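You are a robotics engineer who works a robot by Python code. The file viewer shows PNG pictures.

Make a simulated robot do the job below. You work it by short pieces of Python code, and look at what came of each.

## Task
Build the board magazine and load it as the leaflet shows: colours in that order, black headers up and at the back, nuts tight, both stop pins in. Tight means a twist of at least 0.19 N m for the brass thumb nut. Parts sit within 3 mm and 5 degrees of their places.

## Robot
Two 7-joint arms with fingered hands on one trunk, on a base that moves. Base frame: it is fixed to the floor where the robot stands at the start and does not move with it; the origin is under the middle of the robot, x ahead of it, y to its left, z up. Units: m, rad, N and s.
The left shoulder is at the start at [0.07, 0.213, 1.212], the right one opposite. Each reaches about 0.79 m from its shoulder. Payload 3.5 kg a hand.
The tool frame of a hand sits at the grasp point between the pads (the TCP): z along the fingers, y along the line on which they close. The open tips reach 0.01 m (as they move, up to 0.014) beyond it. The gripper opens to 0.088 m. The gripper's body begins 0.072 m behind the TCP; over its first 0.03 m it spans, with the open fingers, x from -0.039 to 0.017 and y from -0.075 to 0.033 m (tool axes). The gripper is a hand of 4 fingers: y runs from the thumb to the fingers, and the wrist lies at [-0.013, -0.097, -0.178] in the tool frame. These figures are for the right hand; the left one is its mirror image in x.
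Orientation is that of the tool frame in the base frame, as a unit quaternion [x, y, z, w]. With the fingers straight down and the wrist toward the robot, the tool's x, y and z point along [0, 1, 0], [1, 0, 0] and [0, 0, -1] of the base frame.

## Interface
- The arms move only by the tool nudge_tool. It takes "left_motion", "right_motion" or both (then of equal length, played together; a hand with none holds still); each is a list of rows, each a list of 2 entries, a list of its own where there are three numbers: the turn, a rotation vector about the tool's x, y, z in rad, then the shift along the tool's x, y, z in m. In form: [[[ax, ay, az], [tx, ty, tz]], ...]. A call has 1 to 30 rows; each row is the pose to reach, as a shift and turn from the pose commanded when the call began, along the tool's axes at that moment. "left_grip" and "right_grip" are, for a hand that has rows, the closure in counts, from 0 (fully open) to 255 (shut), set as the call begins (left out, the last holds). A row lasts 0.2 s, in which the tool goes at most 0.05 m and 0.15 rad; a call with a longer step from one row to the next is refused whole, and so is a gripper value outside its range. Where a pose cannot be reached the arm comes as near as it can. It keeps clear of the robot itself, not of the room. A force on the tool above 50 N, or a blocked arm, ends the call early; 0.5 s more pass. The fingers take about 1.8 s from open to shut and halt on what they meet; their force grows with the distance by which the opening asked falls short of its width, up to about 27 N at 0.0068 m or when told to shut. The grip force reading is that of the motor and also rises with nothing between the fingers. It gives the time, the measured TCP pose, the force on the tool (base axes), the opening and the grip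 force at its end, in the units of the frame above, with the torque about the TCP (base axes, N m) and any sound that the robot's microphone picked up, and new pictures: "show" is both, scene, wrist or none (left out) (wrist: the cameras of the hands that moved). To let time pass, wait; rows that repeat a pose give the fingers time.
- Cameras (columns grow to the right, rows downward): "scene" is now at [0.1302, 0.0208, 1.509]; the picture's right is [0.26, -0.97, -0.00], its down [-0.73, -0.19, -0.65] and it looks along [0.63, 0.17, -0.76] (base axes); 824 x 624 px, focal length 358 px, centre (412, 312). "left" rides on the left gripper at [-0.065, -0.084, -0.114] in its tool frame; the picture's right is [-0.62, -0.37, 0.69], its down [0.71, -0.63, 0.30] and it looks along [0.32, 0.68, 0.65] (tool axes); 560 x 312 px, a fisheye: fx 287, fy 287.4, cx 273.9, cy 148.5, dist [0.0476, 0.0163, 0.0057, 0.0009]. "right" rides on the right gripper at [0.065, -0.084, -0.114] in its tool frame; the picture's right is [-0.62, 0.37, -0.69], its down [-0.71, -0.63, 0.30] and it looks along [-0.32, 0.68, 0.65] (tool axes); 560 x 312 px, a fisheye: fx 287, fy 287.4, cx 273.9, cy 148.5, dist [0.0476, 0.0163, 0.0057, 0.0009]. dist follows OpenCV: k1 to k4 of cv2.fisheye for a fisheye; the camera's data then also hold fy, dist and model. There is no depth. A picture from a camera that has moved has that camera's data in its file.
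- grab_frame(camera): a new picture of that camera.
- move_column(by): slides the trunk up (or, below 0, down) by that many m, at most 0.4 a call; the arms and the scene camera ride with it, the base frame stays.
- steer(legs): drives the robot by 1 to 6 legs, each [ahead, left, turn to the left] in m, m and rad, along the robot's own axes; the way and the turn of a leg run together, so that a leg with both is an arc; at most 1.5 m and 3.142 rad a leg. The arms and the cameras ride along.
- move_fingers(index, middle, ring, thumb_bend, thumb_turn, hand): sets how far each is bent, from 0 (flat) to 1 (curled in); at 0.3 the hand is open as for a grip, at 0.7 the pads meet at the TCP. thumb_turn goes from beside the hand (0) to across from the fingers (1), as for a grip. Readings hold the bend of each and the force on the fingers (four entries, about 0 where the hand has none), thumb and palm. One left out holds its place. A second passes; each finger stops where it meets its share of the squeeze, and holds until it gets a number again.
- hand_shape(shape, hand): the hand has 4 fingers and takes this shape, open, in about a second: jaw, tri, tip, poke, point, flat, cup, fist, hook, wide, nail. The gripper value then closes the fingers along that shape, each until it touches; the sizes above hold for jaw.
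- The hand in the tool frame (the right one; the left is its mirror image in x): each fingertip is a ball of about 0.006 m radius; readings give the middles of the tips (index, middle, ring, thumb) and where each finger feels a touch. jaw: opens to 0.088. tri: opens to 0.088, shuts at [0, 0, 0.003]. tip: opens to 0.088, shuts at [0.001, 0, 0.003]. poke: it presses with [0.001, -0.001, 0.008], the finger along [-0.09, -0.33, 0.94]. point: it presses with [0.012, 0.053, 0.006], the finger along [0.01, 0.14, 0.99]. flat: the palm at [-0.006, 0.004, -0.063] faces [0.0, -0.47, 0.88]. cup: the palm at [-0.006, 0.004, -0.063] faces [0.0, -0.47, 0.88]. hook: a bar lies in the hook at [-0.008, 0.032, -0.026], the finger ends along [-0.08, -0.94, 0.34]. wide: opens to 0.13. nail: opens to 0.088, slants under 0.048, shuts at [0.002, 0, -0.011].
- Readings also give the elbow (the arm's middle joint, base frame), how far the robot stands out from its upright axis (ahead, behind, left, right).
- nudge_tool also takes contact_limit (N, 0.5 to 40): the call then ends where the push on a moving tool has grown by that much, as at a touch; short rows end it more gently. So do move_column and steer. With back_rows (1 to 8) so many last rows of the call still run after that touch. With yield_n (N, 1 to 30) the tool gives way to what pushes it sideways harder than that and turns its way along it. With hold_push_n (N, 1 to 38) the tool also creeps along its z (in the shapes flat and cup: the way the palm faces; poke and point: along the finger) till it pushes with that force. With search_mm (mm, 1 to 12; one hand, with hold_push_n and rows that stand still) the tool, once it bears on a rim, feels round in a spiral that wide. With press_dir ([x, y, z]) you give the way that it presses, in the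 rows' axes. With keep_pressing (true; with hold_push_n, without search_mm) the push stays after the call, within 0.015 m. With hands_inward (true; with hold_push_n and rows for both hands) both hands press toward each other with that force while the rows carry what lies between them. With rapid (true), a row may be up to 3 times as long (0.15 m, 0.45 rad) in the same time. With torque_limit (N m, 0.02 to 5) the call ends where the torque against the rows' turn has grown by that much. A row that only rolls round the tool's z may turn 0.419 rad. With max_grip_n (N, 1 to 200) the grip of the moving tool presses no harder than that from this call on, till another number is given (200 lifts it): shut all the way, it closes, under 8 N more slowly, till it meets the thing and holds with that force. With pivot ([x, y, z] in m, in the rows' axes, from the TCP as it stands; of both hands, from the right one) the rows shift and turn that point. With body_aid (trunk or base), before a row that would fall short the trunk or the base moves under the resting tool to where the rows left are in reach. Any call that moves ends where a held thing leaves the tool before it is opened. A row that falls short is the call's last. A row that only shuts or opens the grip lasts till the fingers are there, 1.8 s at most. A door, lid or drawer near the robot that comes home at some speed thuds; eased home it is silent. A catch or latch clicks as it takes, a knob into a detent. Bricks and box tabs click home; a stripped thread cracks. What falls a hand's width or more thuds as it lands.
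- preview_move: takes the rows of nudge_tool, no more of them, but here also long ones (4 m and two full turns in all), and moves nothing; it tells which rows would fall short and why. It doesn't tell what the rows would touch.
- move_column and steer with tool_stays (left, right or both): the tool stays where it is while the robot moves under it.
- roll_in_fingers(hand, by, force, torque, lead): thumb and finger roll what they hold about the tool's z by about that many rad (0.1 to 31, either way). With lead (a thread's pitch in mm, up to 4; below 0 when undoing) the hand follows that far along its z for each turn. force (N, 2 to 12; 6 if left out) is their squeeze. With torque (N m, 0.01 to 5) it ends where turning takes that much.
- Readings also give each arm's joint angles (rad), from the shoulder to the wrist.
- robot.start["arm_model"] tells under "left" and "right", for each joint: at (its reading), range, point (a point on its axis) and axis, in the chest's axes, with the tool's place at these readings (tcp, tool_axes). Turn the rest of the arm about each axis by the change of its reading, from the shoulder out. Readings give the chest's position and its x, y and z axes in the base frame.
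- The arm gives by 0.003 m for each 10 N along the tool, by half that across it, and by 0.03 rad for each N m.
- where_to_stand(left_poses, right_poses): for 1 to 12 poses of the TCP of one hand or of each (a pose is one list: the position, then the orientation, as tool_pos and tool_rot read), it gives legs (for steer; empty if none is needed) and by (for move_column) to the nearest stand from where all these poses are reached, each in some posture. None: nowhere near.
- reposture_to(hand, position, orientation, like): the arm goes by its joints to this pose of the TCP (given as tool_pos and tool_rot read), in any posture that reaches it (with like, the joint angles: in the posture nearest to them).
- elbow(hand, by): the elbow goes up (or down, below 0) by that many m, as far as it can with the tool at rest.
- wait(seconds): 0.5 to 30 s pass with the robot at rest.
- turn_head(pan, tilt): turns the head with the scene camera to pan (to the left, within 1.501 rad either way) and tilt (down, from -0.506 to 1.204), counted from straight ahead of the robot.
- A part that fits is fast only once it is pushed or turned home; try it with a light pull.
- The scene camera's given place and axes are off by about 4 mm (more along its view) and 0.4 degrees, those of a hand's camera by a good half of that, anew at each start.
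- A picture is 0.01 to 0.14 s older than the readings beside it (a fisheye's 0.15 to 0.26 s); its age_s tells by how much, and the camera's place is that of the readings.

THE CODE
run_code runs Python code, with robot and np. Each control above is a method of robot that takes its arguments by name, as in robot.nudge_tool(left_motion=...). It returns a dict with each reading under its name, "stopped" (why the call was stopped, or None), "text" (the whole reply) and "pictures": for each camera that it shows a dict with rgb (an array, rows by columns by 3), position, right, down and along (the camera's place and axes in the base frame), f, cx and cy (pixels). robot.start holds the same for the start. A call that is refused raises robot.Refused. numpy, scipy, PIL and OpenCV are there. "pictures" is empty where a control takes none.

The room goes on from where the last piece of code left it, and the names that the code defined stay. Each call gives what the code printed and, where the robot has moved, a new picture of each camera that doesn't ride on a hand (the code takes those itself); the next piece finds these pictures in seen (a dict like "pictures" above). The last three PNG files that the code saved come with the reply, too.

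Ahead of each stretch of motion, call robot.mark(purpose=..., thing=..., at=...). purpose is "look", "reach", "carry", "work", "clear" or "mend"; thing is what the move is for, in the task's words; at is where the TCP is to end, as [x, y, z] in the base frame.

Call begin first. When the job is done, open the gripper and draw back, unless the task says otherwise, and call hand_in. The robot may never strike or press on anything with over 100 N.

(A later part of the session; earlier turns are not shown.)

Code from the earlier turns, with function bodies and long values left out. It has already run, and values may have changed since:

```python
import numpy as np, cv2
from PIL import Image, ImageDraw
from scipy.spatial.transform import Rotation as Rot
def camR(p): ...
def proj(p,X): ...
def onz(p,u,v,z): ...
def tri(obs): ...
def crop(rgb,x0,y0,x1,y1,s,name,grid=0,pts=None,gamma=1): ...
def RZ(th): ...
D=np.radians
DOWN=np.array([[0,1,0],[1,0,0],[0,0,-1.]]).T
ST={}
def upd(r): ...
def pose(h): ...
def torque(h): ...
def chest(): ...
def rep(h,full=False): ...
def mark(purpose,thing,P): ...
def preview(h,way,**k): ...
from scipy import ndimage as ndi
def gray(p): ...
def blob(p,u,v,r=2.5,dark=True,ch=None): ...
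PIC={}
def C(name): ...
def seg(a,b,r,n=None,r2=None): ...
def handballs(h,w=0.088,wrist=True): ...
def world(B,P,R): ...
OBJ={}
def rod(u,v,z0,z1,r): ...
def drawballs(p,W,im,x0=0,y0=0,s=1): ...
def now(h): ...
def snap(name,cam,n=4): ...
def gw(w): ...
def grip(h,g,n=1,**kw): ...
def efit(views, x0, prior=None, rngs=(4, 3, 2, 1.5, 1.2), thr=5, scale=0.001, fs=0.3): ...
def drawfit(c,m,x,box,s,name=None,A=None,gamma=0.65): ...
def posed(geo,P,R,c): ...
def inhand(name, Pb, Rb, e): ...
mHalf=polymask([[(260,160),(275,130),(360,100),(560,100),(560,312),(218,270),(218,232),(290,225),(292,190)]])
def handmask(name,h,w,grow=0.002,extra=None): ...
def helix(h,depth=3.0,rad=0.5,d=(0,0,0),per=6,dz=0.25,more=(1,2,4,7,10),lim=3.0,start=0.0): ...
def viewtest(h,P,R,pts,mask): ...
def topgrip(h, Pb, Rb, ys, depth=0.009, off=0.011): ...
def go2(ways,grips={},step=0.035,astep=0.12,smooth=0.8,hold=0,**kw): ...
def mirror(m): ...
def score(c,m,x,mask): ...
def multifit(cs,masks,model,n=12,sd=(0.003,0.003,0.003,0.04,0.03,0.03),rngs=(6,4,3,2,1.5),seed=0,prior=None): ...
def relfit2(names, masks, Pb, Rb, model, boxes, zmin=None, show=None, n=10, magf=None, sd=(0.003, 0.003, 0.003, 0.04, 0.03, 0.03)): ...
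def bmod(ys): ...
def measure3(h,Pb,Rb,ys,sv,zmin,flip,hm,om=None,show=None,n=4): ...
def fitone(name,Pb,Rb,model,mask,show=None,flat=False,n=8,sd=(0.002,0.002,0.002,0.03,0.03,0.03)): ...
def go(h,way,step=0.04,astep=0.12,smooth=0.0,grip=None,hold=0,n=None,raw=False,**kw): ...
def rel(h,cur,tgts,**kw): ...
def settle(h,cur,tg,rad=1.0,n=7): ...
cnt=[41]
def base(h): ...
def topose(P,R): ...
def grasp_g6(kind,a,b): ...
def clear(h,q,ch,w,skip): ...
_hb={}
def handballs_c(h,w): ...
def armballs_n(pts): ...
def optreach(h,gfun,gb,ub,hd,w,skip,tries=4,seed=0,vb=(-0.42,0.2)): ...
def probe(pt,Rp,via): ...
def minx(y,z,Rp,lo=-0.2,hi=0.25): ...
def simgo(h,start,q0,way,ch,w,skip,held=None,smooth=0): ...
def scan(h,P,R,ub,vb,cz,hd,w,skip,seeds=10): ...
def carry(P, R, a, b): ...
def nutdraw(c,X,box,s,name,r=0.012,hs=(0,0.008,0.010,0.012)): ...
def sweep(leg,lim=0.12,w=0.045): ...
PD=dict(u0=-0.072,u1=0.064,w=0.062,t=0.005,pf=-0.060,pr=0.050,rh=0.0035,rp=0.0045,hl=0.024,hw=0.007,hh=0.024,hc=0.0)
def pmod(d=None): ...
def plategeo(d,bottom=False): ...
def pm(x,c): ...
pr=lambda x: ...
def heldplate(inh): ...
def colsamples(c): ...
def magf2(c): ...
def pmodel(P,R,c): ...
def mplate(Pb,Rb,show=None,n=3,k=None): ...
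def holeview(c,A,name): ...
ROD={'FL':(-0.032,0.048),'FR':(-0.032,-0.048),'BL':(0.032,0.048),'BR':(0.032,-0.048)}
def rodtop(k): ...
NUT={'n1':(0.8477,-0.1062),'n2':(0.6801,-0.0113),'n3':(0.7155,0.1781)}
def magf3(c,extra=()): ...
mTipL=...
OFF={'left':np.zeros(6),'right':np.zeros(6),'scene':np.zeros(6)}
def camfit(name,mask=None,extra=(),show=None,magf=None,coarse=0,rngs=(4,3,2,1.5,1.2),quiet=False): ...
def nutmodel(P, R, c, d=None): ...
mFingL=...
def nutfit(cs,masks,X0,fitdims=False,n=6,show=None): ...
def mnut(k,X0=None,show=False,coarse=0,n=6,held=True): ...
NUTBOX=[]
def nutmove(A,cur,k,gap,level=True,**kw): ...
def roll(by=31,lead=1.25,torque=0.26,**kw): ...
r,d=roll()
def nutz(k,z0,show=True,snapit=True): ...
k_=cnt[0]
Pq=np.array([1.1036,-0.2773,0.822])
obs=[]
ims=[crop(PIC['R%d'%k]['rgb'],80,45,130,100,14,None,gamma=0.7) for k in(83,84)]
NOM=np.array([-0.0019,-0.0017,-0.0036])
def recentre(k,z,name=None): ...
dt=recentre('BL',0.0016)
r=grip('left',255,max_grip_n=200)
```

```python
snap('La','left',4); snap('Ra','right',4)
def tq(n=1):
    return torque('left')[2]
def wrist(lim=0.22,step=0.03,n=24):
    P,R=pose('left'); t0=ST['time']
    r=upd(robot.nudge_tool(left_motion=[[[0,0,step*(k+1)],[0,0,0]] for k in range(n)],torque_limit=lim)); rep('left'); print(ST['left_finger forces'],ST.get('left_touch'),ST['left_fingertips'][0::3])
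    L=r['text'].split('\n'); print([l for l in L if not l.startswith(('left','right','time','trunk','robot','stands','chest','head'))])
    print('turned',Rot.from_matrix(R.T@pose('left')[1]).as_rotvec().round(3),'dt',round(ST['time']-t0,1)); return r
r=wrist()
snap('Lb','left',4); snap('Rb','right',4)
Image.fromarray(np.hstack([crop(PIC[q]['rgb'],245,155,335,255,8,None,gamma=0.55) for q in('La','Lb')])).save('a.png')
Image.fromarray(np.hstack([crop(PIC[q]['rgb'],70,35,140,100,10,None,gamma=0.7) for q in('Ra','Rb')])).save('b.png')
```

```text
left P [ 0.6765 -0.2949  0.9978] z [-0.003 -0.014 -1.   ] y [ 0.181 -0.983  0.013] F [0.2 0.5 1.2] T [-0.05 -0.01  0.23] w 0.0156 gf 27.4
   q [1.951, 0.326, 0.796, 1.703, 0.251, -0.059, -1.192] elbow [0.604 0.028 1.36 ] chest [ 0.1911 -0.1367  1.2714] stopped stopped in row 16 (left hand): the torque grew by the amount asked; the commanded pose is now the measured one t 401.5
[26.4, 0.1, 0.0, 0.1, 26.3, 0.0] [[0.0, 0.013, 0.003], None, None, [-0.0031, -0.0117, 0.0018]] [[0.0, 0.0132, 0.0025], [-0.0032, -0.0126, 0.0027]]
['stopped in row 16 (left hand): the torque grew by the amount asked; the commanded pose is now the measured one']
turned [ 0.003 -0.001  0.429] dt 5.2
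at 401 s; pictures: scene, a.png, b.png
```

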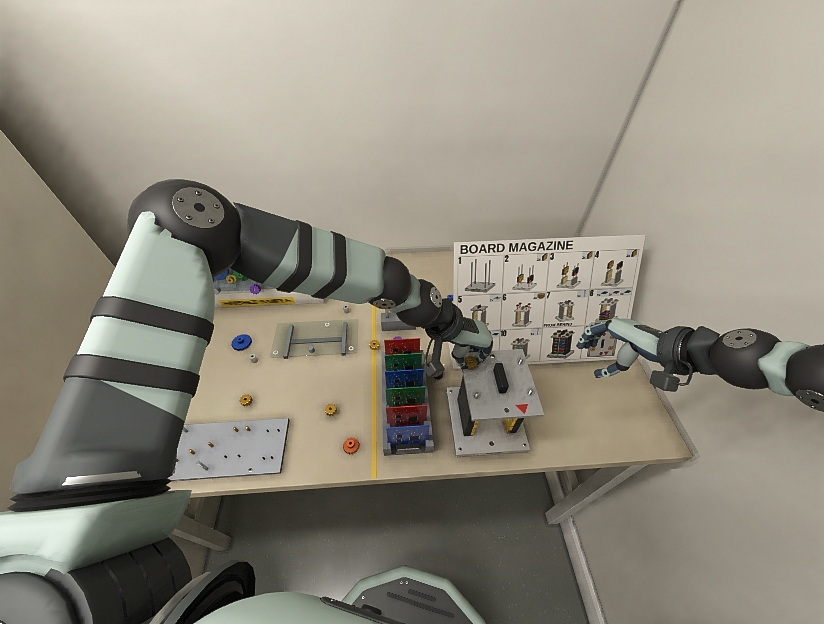

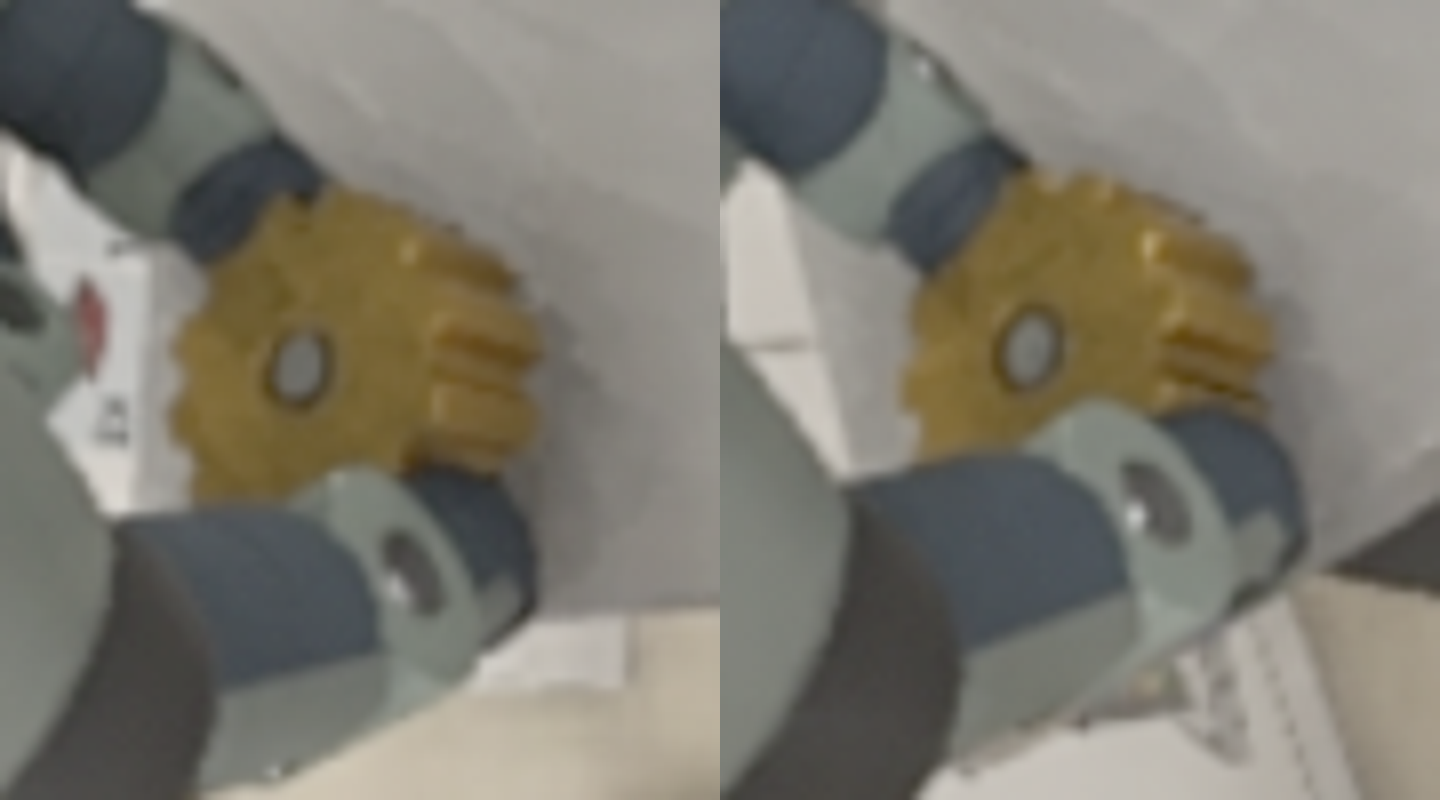

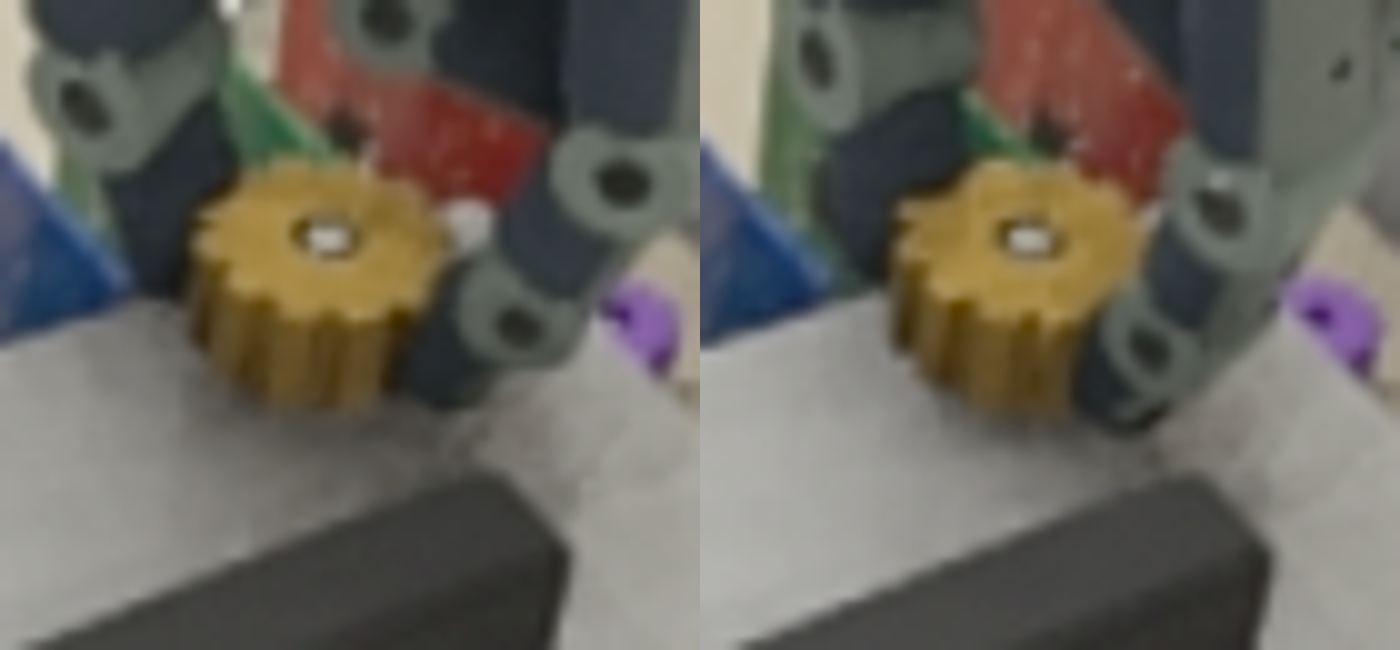

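```python
def phase(k,z,nameR):
    T=rodtop(k); X0=T+[0,0,z]; ex=[(X0-[0.012,0.012,0.011],X0+[0.012,0.012,0.001])]+NUTBOX
    c=camfit(nameR,mHalf|handmask(nameR,'left',0.03,grow=0.003),ex,quiet=True)[0]; mk_=handmask(nameR,'left',0.02,grow=-0.002); out=[]
    for j in range(6):
        R0=RZ(j*np.pi/36); m=lambda x,c,R0=R0: tuple(q[:-24] for q in nutmodel(X0+x[:3],RZ(x[3])@R0,c)); sd=np.array([0.0003,0.0003,0.001,0.1])
        x,info=efit([(c,m,mk_,1)],[0,0,0,0],prior=lambda x:x/sd,rngs=(2,1.5,1.0),thr=3); out.append((score(c,m,x,mk_),x,j))
    s,x,j=max(out,key=lambda a:a[0]); print(nameR,'phase',round(float(np.degrees(x[3])+j*5)%30,1),'z',round((z+x[2])*1000,2),round(s))
phase('BL',0.0016,'Ra'); phase('BL',0.0016,'Rb')
r=wrist(0.06,0.02,12); snap('Rc','right',4); phase('BL',0.0016,'Rc')
```

```text
Ra phase 14.4 z 1.52 54
Rb phase 14.2 z 1.42 46
left P [ 0.6763 -0.2952  0.9978] z [-0.003 -0.012 -1.   ] y [ 0.146 -0.989  0.011] F [1.5 0.2 0.2] T [-0.05 -0.01  0.28] w 0.0156 gf 27.1
   q [1.95, 0.323, 0.789, 1.689, 0.239, -0.094, -1.222] elbow [0.603 0.025 1.361] chest [ 0.191  -0.1366  1.2714] stopped stopped in row 4 (left hand): the torque grew by the amount asked; the commanded pose is now the measured one t 402.6
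[27.4, 0.0, 0.0, 0.1, 27.7, 0.1] [[-0.0001, 0.0127, 0.0027], None, None, [-0.0024, -0.0108, 0.0019]] [[0.0, 0.0132, 0.0025], [-0.0025, -0.0122, 0.0022]]
['stopped in row 4 (left hand): the torque grew by the amount asked; the commanded pose is now the measured one']
turned [ 0.005 -0.002  0.035] dt 1.1
Rc phase 14.5 z 1.33 45
at 403 s; pictures: scene
```

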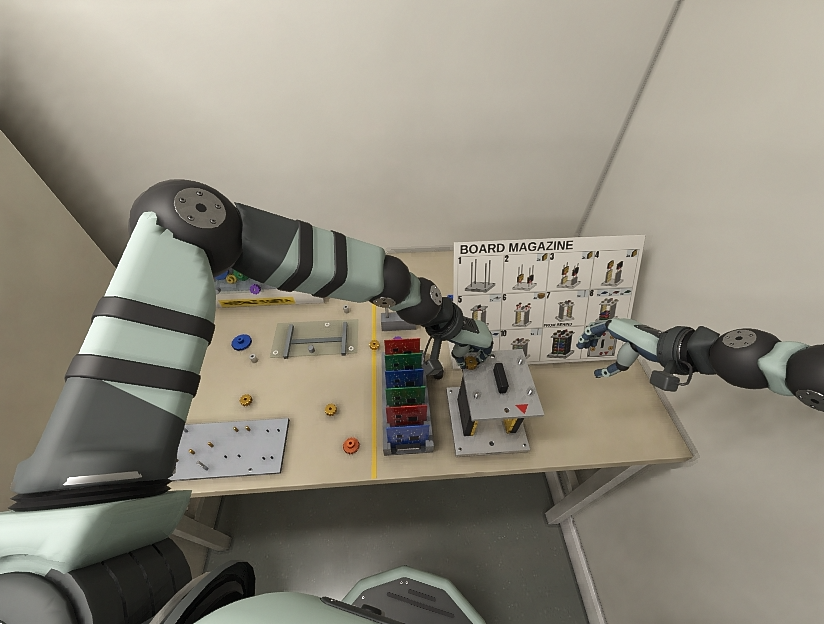

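```python
_handballs=handballs
def tipballs(h,w):
    f=w/0.088; B=[]
    k=(0.008,0.02,-0.068); pip=(0.005,0.033+0.018*f,-0.032-0.006*f); B+=seg(k,pip,0.0105,r2=0.009)+seg(pip,(0.0005,w/2+0.006,0.003),0.009,r2=0.0065)
    for xk,xt,dz in((-0.010,-0.008,0),(-0.029,-0.021,-0.005)):
        pts=[(xk,0.02,-0.068),((xk*2+xt)/3,0.024,-0.030+dz),((xk+xt*2)/3,0.004,-0.026+dz),(xt,-0.004,-0.042+dz)]
        for a,b in zip(pts,pts[1:]): B+=seg(a,b,0.009)
    B=np.array(B); J=_handballs('right',w); n0=sum(len(seg((xk,0.02,-0.068),((xt+xk)/2,0.033+0.018*f,-0.032-0.006*f),0.0105))+len(seg(((xt+xk)/2,0.033+0.018*f,-0.032-0.006*f),(xt,w/2+0.006,0.003),0.009)) for xt,xk in((0.005,0.009),(-0.009,-0.010),(-0.023,-0.029)))
    B=np.vstack([B,J[n0:]])
    if h=='left': B[:,0]*=-1
    return B
def handballs(h,w=0.088,wrist=True):
    return tipballs(h,w) if ST[h+'_shape']=='tip' else _handballs(h,w,wrist)
_hb.clear()
c=C('R79'); im=crop(c['rgb'],40,0,200,110,8,None,gamma=0.6); drawballs(c,world(tipballs('left',0.022),*PIC['L79']['tool']),im,40,0,8); im.save('a.png')
c=C('S51'); print('purple',onz(c,428.3,427.8,0.835),onz(c,473.6,417.6,0.835),'spacer',onz(c,464,487.5,0.84))
OBJ['pg1']=rod(*onz(c,428.3,427.8,0.835)[:2],0.822,0.836,0.0125); OBJ['pg2']=rod(*onz(c,473.6,417.6,0.835)[:2],0.822,0.836,0.0125); OBJ['spacer']=rod(*onz(c,464,487.5,0.84)[:2],0.822,0.842,0.011)
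c=C('S78'); og=onz(c,351.5,444,0.84); print('orange',og); OBJ['orange']=rod(*og[:2],0.822,0.845,0.018)
OBJ['nutBL']=rod(*rodtop('BL')[:2],0.989,1.004,0.0125)
P,R=pose('left'); ch=chest(); q0=ST['left_joint angles']
for k,yaws in(('n1',(-55,-65,-75)),('n2',(-30,-50,-70)),('n3',(-10,-30,-50,-70))):
    for yaw in yaws:
        Rn=RZ(D(yaw))@DOWN; T2=np.r_[NUT[k],0.834]
        way=[(P+[0,0.005,0.035],R),(P+[0.02,0.10,0.04],R),(T2+[0,0,0.12],Rn),(T2,Rn)]
        q2,me,mm,res,pts=simgo('left',(P,R),q0,way,ch,0.038,['table',k,'tplate','nutBL','colL','colR','rodBL'],smooth=0.8)
        print(k,yaw,q2.round(2),me,mm,{k:v[0::2] for k,v in res.items() if v[0]<0.03})
```

```text
purple [ 0.8544 -0.1645  0.835 ] [ 0.9011 -0.2538  0.835 ] spacer [ 0.7559 -0.2554  0.84  ]
orange [ 0.597  -0.0626  0.84  ]
n1 -55 [ 1.44  0.5   0.68  0.95 -0.   -0.27 -1.28] 0.0001 0.69 {'thandle': (0.019, [-0.0, 0.03, -0.01]), 'pinL': (0.029, [0.03, 0.02, -0.03]), 'pinblock': (0.017, [0.03, 0.02, -0.03]), 'glass': (0.016, [-0.0, -0.03, -0.01]), 'pg1': (0.015, [-0.0, 0.03, -0.01])}
n1 -65 [ 1.4   0.47  0.7   0.82 -0.04 -0.45 -1.41] 0.0002 0.7 {'thandle': (0.019, [-0.0, 0.03, -0.01]), 'pinL': (0.026, [0.03, 0.02, -0.03]), 'pinblock': (0.014, [0.03, 0.02, -0.03]), 'glass': (0.013, [-0.0, -0.03, -0.01]), 'pg1': (0.012, [-0.0, 0.03, -0.01])}
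n1 -75 [ 1.33  0.42  0.72  0.64 -0.06 -0.67 -1.53] 0.0002 0.6 {'thandle': (0.019, [-0.0, 0.03, -0.01]), 'pinL': (0.025, [0.03, 0.02, -0.03]), 'pinblock': (0.014, [0.03, 0.02, -0.03]), 'glass': (0.012, [-0.0, -0.03, -0.01]), 'pg1': (0.01, [-0.0, 0.03, -0.01])}
n2 -30 [ 1.65  0.94  0.44  1.93 -0.1   0.57 -1.23] 0.0 0.31 {'thandle': (0.019, [-0.0, 0.03, -0.01])}
n2 -50 [ 1.67  0.98  0.43  1.84 -0.14  0.25 -1.54] 0.0 0.4 {'thandle': (0.019, [-0.0, 0.03, -0.01])}
n2 -70 [ 1.67  0.96  0.44  1.72 -0.11 -0.07 -1.78] 0.0 0.51 {'thandle': (0.019, [-0.0, 0.03, -0.01])}
n3 -10 [ 2.74  2.09  0.11  1.68  0.56  0.43 -1.86] 0.0002 0.23 {'thandle': (0.019, [-0.0, 0.03, -0.01]), 'gearplate': (0.02, [-0.0, -0.03, -0.02])}
n3 -30 [ 2.81  2.05  0.08  1.55  0.68  0.13 -2.13] 0.0002 0.15 {'thandle': (0.019, [-0.0, 0.03, -0.01]), 'gearplate': (0.022, [-0.0, -0.03, -0.03])}
n3 -50 [ 2.92  1.97 -0.05  1.43  0.76 -0.13 -2.4 ] 0.0134 0.05 {'thandle': (0.019, [-0.0, 0.03, -0.01]), 'gearplate': (0.028, [-0.0, -0.03, -0.03])}
n3 -70 [ 1.6   1.2   0.42  1.26 -0.15 -0.62 -1.95] 0.0002 0.37 {'thandle': (0.019, [-0.0, 0.03, -0.01])}
at 403 s; pictures: a.png
```

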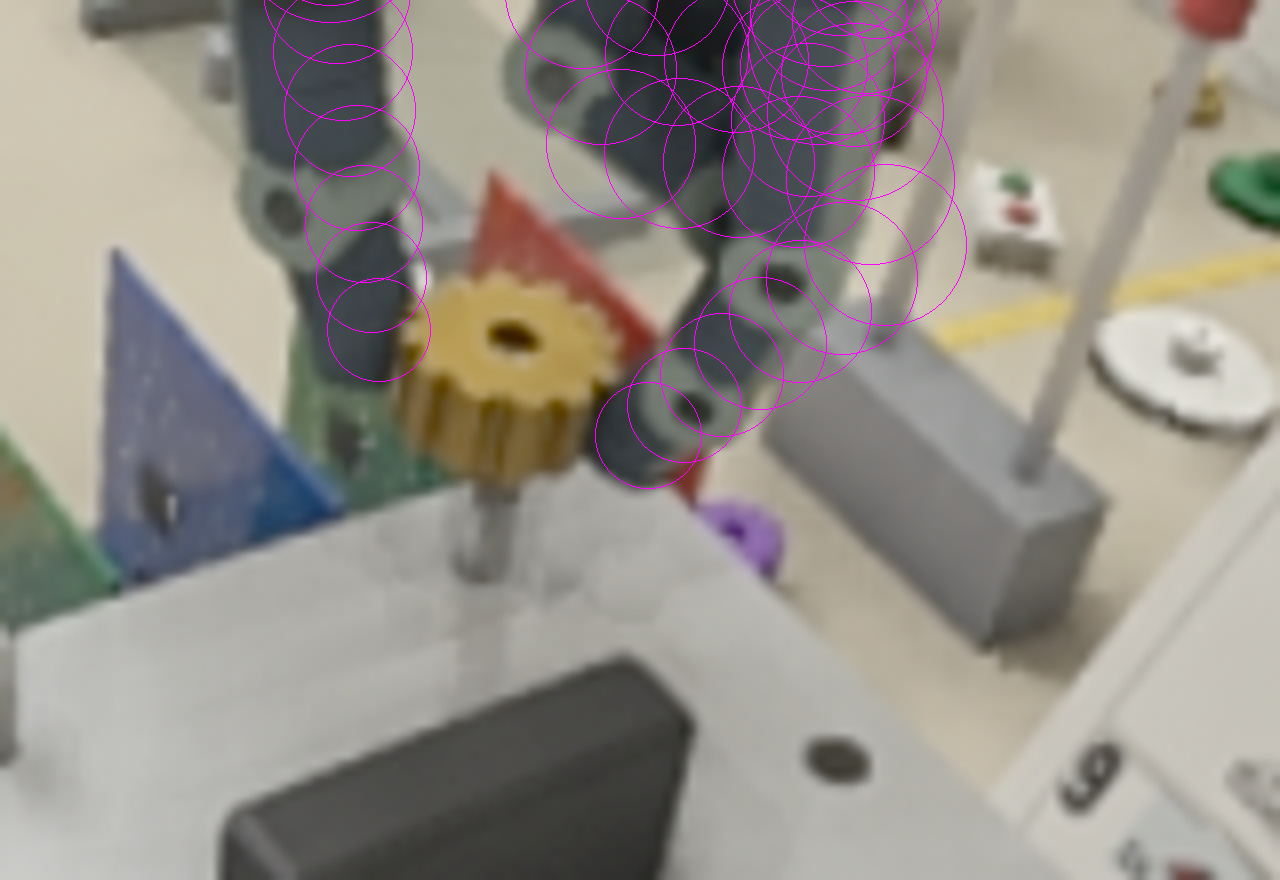

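```python
NUTBOX=[(rodtop('BL')-[0.012,0.012,0.013],rodtop('BL')+[0.012,0.012,0.002])]
NZ=0.837
def nutseen(g,name):
    now('left'); c=snap(name,'left',5); pp=proj(c,g); rgb=c['rgb'].astype(float); d=np.linalg.norm(c['position']-g); rp=287*0.003/d
    # brass area near the guess, then the dark hole in it
    m=(rgb[...,0]>1.7*rgb[...,2])&(rgb[...,1]>1.35*rgb[...,2])&(rgb[...,0]>40); yy,xx=np.mgrid[:312,:560]; near=np.hypot(xx-pp[0],yy-pp[1])<287*0.009/d
    gs=ndi.gaussian_filter(gray(c),rp*0.5); gs[~near]=999; v,u=np.unravel_index(gs.argmin(),gs.shape)
    u,v=blob(PIC[name],u,v,rp*1.35); X=onz(c,u,v,g[2]); P,R=pose('left'); print('nut',X,'in tool',(R.T@(X-P)*1000).round(2))
    w=int(287*0.03/d); nutdraw(c,X,(int(u)-w,int(v)-w,int(u)+w,min(312,int(v)+w)),int(800/(2*w)),'a.png',r=0.0122,hs=(0,0.0105)); return X
def tonut(k,yaw,mid):
    Rn=RZ(D(yaw))@DOWN; g=np.r_[NUT[k],NZ]; P,R=pose('left'); T2=g-Rn@NOM
    way=[(P+[0,0.003,0.035],R)]+[(np.array(m),R if i==0 else Rn) for i,m in enumerate(mid)]+[(T2+[0,0,0.12],Rn),(T2+[0,0,0.04],Rn)]
    q2,me,mm,res,pts=simgo('left',(P,R),ST['left_joint angles'],way+[(T2,Rn)],chest(),0.04,['table',k,'tplate','colL','colR']+['rod'+a for a in ROD],smooth=0.8)
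    print(k,yaw,q2.round(2),me,mm,{k:v for k,v in res.items() if v[0]<0.025}); t=preview('left',way+[(T2,Rn)]); assert t.startswith('every row'),t
    mark('reach','brass nut',T2); go('left',way,step=0.035,smooth=0.8,raw=True,hold=1); rep('left'); return g,Rn
mark('clear','brass nut',pose('left')[0]+[0,0,0.035]); grip('left',gw(0.040)); print(ST['left_gripper_width'],torque('left'))
P,R=pose('left'); g,Rn=tonut('n1',-55,[P+[0.03,0.09,0.04]])
X=nutseen(g,'Ln1a')
```

```text
0.0413 [ 0.0128  0.0059 -0.05  ]
n1 -55 [ 1.43  0.49  0.69  0.93 -0.   -0.28 -1.28] 0.0001 0.73 {'thandle': (0.018, 0.04, [-0.0, 0.03, -0.01]), 'nutBL': (0.008, 0.04, [-0.0, 0.03, 0.0]), 'pinblock': (0.015, 1.0, [0.03, 0.02, -0.03]), 'glass': (0.015, 1.0, [-0.0, -0.03, -0.01]), 'pg1': (0.015, 1.0, [-0.0, 0.03, -0.01])}
left P [ 0.8528 -0.1047  0.876 ] z [ 0.002  0.    -1.   ] y [ 0.571 -0.821  0.001] F [-1.3  0.2 -0.9] T [ 0.05 -0.02 -0.03] w 0.0412 gf 0.0
   q [1.597, 0.543, 0.621, 1.107, 0.028, -0.248, -1.255] elbow [0.614 0.092 1.258] chest [ 0.1924 -0.1368  1.2698] stopped None t 408.0
nut [ 0.8485 -0.1072  0.837 ] in tool [-6.04 -1.07 38.34]
at 408 s; pictures: scene, a.png
```

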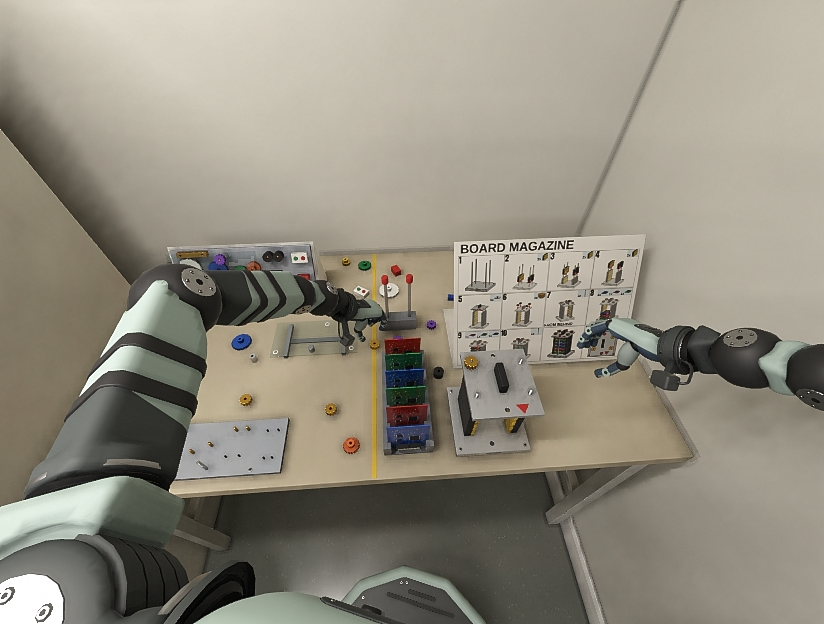

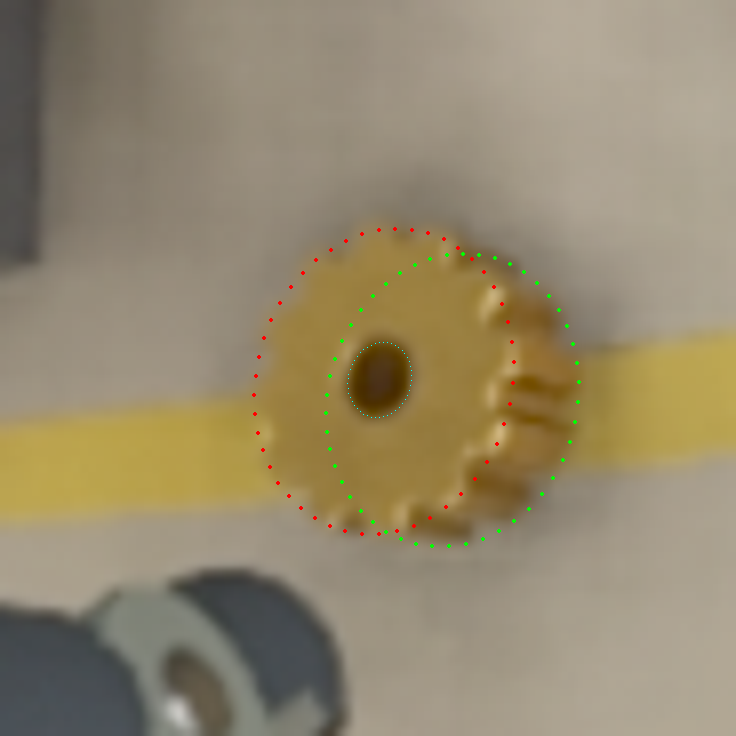

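```python
NOMP=np.array([-0.0016,-0.0014,-0.003])
def picknut(X,Rn,tag):
    T2=X-Rn@NOMP
    r=go('left',[(T2+[0,0,0.016],Rn),(T2,Rn)],step=0.012,raw=True,contact_limit=3,hold=1); rep('left')
    X2=nutseen(X,tag); P,R=pose('left'); dt=R.T@(X2-P)-NOMP; print('corr',dt*1000); assert np.abs(dt).max()<0.005
    dt[2]=np.clip(dt[2],-0.002,0.001)
    r=upd(robot.nudge_tool(left_motion=[[[0,0,0],[float(a) for a in dt]]]*7,left_grip=255,max_grip_n=7)); rep('left'); print(ST['left_finger forces'],ST.get('left_touch'))
    return nutseen(X2,tag+'c')
X=picknut(X,Rn,'Ln1b')
```

```text
left P [ 0.8483 -0.1108  0.8338] z [ 0.002 -0.002 -1.   ] y [ 0.571 -0.821  0.003] F [ 0.4  0.1 -0.7] T [-0.01 -0.02  0.  ] w 0.0412 gf 0.2
   q [1.47, 0.489, 0.634, 0.988, -0.03, -0.246, -1.246] elbow [0.609 0.078 1.22 ] chest [ 0.1926 -0.1369  1.2698] stopped None t 410.1
nut [ 0.8461 -0.1067  0.837 ] in tool [ 0.47 -5.15 -1.14]
corr [ 2.0682 -3.7516  1.8636]
left P [ 0.8478 -0.1048  0.8324] z [ 0.002  0.    -1.   ] y [ 0.571 -0.821  0.001] F [ 0.1  0.3 -0.7] T [ 0.01 -0.    0.  ] w 0.0217 gf 7.1
   q [1.468, 0.497, 0.628, 0.99, -0.037, -0.246, -1.251] elbow [0.611 0.081 1.22 ] chest [ 0.1924 -0.1368  1.2698] stopped None t 411.9
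[5.6, 0.0, 0.1, 0.1, 5.5, 0.1] [[-0.0012, 0.012, 0.0029], None, None, [-0.0002, -0.0127, 0.0022]]
nut [ 0.8448 -0.1025  0.837 ] in tool [-1.42 -3.98 -4.52]
at 412 s; pictures: scene, a.png
```

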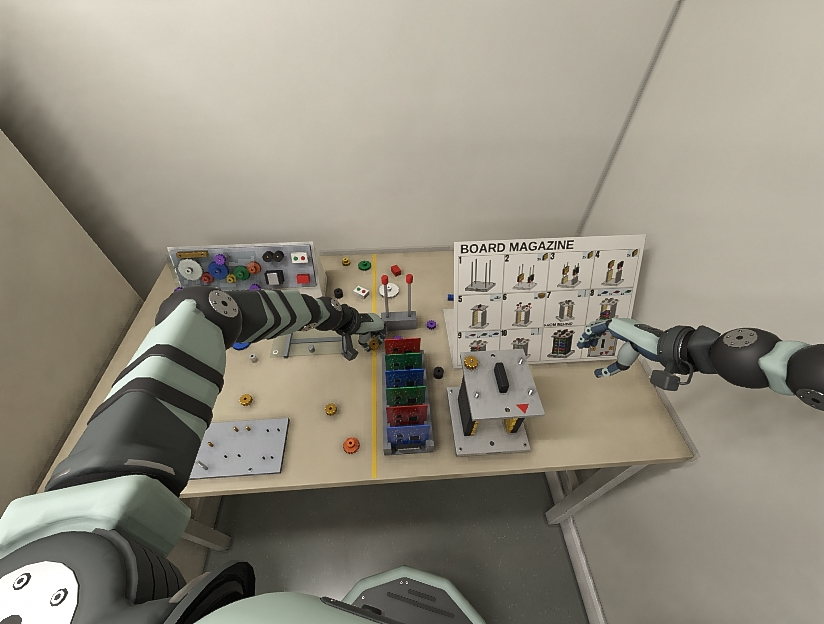

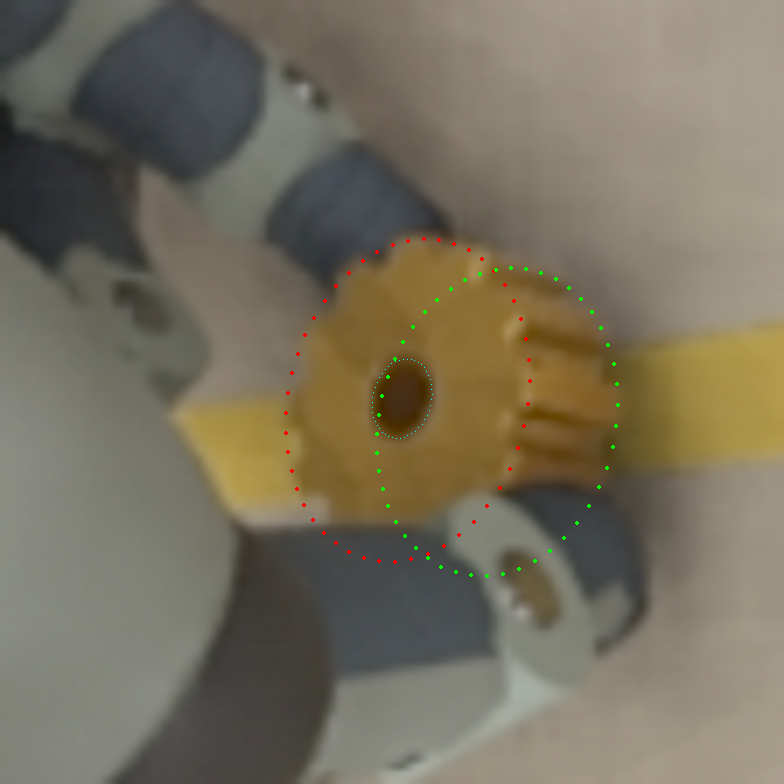

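```python
NH=0.0148
def tonutrod(k,nk,yaw=-55,mid=None):
    OBJ.pop(nk,None); Rn=RZ(D(yaw))@DOWN; P,R=pose('left'); T=rodtop(k); Th=T+[0,0,NH+0.0065]-Rn@NOMP
    m=mid or [np.r_[P[:2]*0.85+T[:2]*0.15,1.0],np.r_[P[:2]*0.35+T[:2]*0.65,1.055]]
    way=[(P+[0,0,0.015],R),(P+[0,0,0.09],R)]+[(a,R if i==0 else Rn) for i,a in enumerate(m)]+[(np.r_[Th[:2],1.05],Rn),(Th,Rn)]
    held=np.array([[0,0,0.004,0.0135]])
    q2,me,mm,res,pts=simgo('left',(P,R),ST['left_joint angles'],way,chest(),0.025,['table'],smooth=0.6,held=held)
    print(k,q2.round(2),me,mm,{k:v for k,v in res.items() if v[0]<0.02}); t=preview('left',way); assert t.startswith('every row'),t
    assert min([v[0] for v in res.values()]+[1])>0.002
    mark('carry','brass nut',T+[0,0,0.003]); go('left',way,step=0.03,smooth=0.6,raw=True,hold=1); rep('left'); print(ST['left_finger forces'])
tonutrod('FR','n1')
INN,cur,A=mnut('FR',X0=pose('left')[0]+pose('left')[1]@NOMP,show=True,coarse=0.006)
```

```text
FR [ 2.02 -0.08  0.95  1.67  0.6   0.2  -0.44] 0.0 0.32 {'tplate': (0.014, 1.0, [0.0, 0.0, 0.0]), 'rodFR': (0.001, 1.0, [0.0, 0.0, 0.0])}
Traceback (most recent call last):
  File "code163", line 11, in <module>
    tonutrod('FR','n1')
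    ~~~~~~~~^^^^^^^^^^^
  File "code163", line 9, in tonutrod
    assert min([v[0] for v in res.values()]+[1])>0.002
           ^^^^^^^^^^^^^^^^^^^^^^^^^^^^^^^^^^^^^^^^^^^
AssertionError
at 412 s; pictures: scene
```

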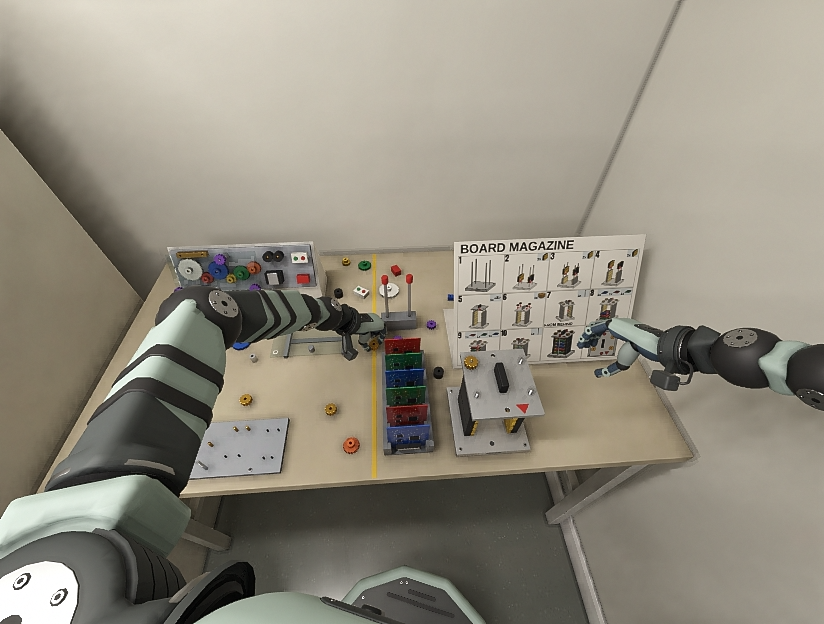

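```python
def tonutrod(k,nk,yaw=-55,mid=None):
    OBJ.pop(nk,None); Rn=RZ(D(yaw))@DOWN; P,R=pose('left'); T=rodtop(k); Th=T+[0,0,NH+0.0065]-Rn@NOMP
    m=mid or [np.r_[P[:2]*0.85+T[:2]*0.15,1.0],np.r_[P[:2]*0.35+T[:2]*0.65,1.055]]
    way=[(P+[0,0,0.015],R),(P+[0,0,0.09],R)]+[(a,R if i==0 else Rn) for i,a in enumerate(m)]+[(np.r_[Th[:2],1.05],Rn),(Th,Rn)]
    held=np.array([[0,0,0.004,0.0135]])
    q2,me,mm,res,pts=simgo('left',(P,R),ST['left_joint angles'],way,chest(),0.025,['table','rod'+k],smooth=0.6,held=held)
    print(k,q2.round(2),me,mm,{k:v for k,v in res.items() if v[0]<0.02}); t=preview('left',way); assert t.startswith('every row'),t
    assert min([v[0] for v in res.values()]+[1])>0.005
    mark('carry','brass nut',T+[0,0,0.003]); go('left',way,step=0.03,smooth=0.6,raw=True,hold=1); rep('left'); print(ST['left_finger forces'])
tonutrod('FR','n1')
INN,cur,A=mnut('FR',X0=pose('left')[0]+pose('left')[1]@NOMP,show=True,coarse=0.006)
```

```text
FR [ 2.02 -0.08  0.95  1.67  0.6   0.2  -0.44] 0.0 0.32 {'tplate': (0.014, 1.0, [0.0, 0.0, 0.0])}
left P [ 0.6105 -0.3944  1.0196] z [ 0.002  0.    -1.   ] y [ 0.571 -0.821  0.001] F [-0.2  0.3 -1.6] T [ 0.    0.01 -0.02] w 0.0214 gf 6.7
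   q [2.0, -0.073, 0.983, 1.669, 0.634, 0.216, -0.449] elbow [ 0.568 -0.086  1.381] chest [ 0.1904 -0.1376  1.2716] stopped None t 416.5
[5.5, 0.0, 0.1, 0.1, 5.4, 0.0]
L85 n [156] med 0.25 [-1.   0.6  0.2 -1.4 -1.1 -3.6]
R85 n [204] med 0.105 [-2.4  1.6 -0.9 -0.2 -2.8 -0. ]
hole [-1.09 -2.5  20.54] [array([ 0.7, -0.2]), array([ 0.3, -0.5])]
nut scores [137, 137, 136, 86, 81, 80] axis [0.18 0.2 ] med 0.26 {}
top [-1.26 -2.7  20.71] bottom [-1.29 -2.74 10.21]
nut top in tool [-0.85 -1.58 -1.31] axis in tool [ 0.007  0.003 -1.   ]
at 417 s; pictures: scene, a.png, b.png
```

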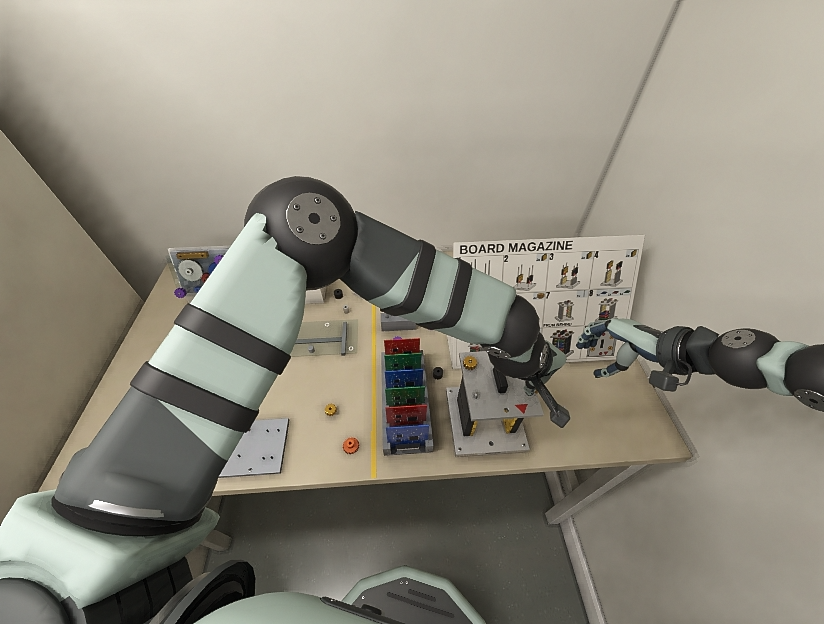

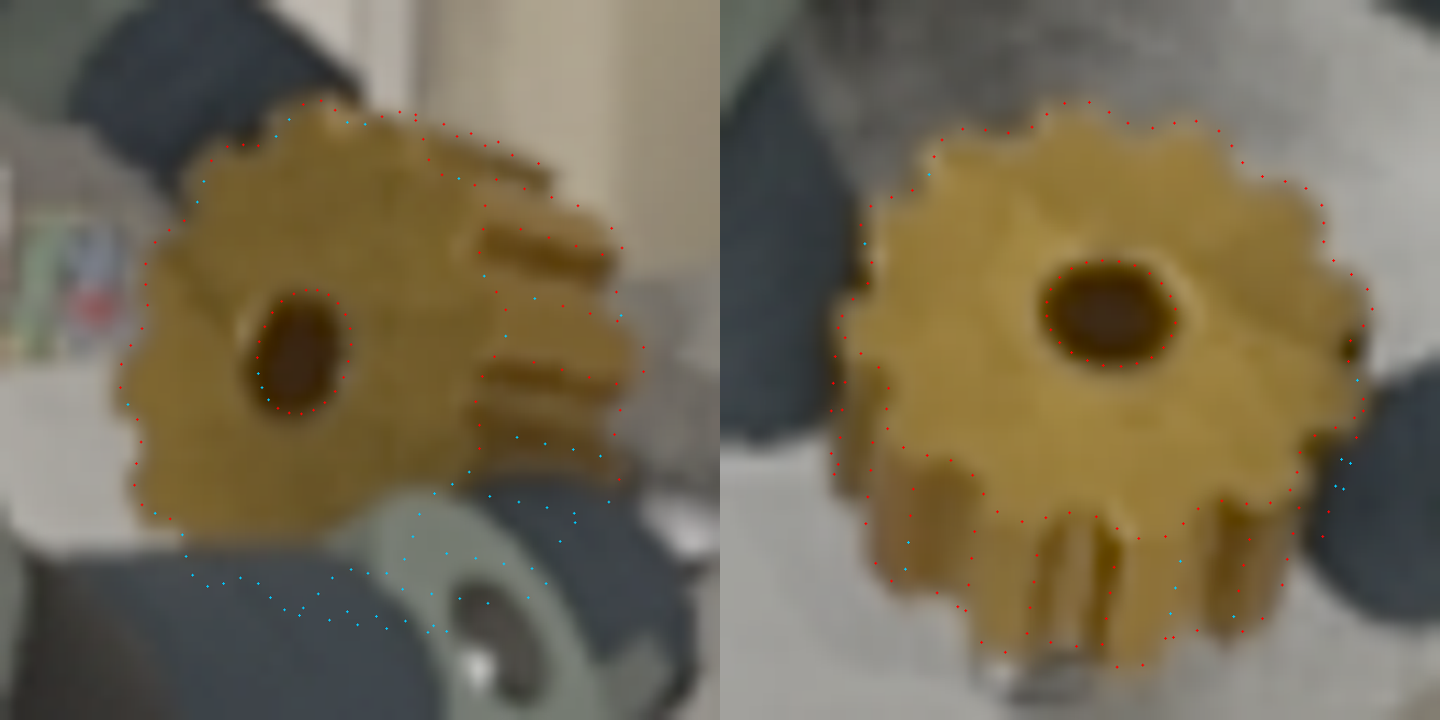

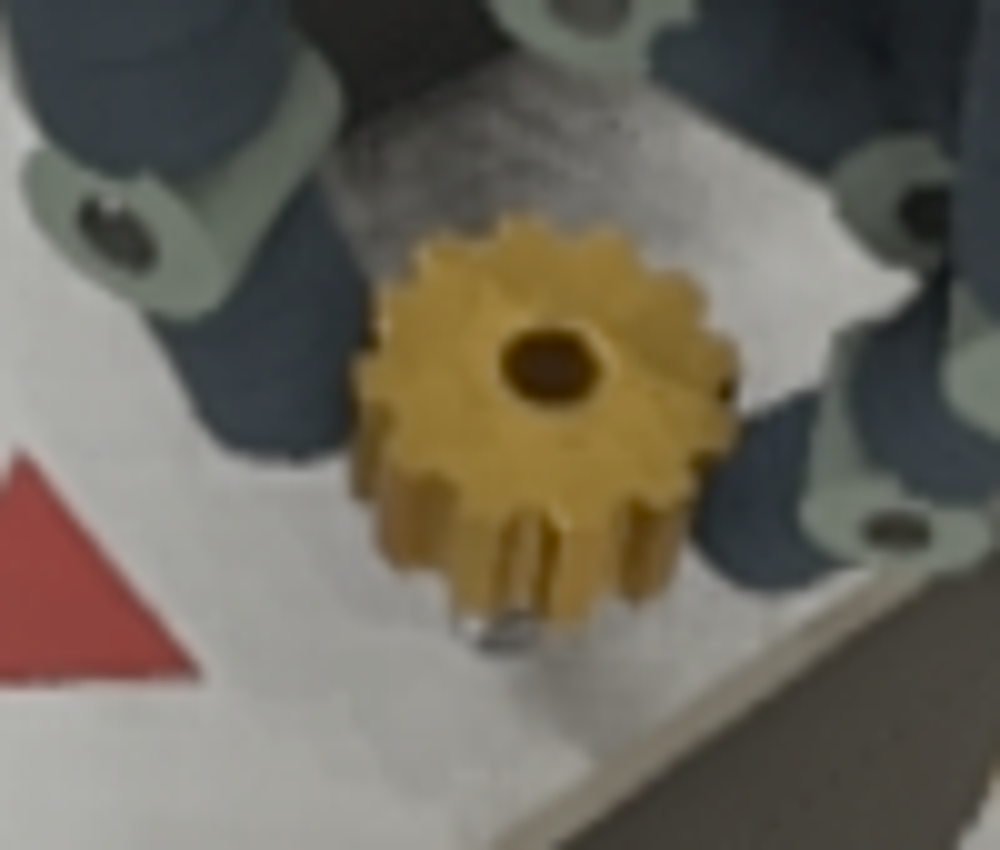

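```python
X0=A[0]; ex=[(X0-[0.012,0.012,0.011],X0+[0.012,0.012,0.001])]+NUTBOX
cL,eL=camfit('L85',mTipL,ex,show=((270,100,560,312),4,'a.png')); cR,eR=camfit('R85',mHalf|handmask('R85','left',0.025,grow=0.003),ex,show=((0,0,220,312),4,'b.png'))
print(cR['position'],Rot.from_matrix(camR(cR)).as_rotvec())
for q in('R79','R81','R84'):
    c,e=camfit(q,mHalf,NUTBOX,quiet=True); print(q,c['position'],Rot.from_matrix(camR(c)).as_rotvec())
```

```text
L85 n [155] med 0.247 [-1.   0.6  0.2 -1.3 -1.1 -3.5]
R85 n [204] med 0.105 [-2.4  1.6 -0.9 -0.2 -2.8 -0. ]
[ 0.5253 -0.4767  1.1763] [-2.3147  1.0132 -1.1018]
R79 [ 0.5263 -0.4765  1.1765] [-2.3172  1.0151 -1.1006]
R81 [ 0.5264 -0.4764  1.1766] [-2.3175  1.0144 -1.1003]
R84 [ 0.5245 -0.4766  1.1763] [-2.3129  1.0156 -1.1039]
at 417 s; pictures: a.png, b.png
```

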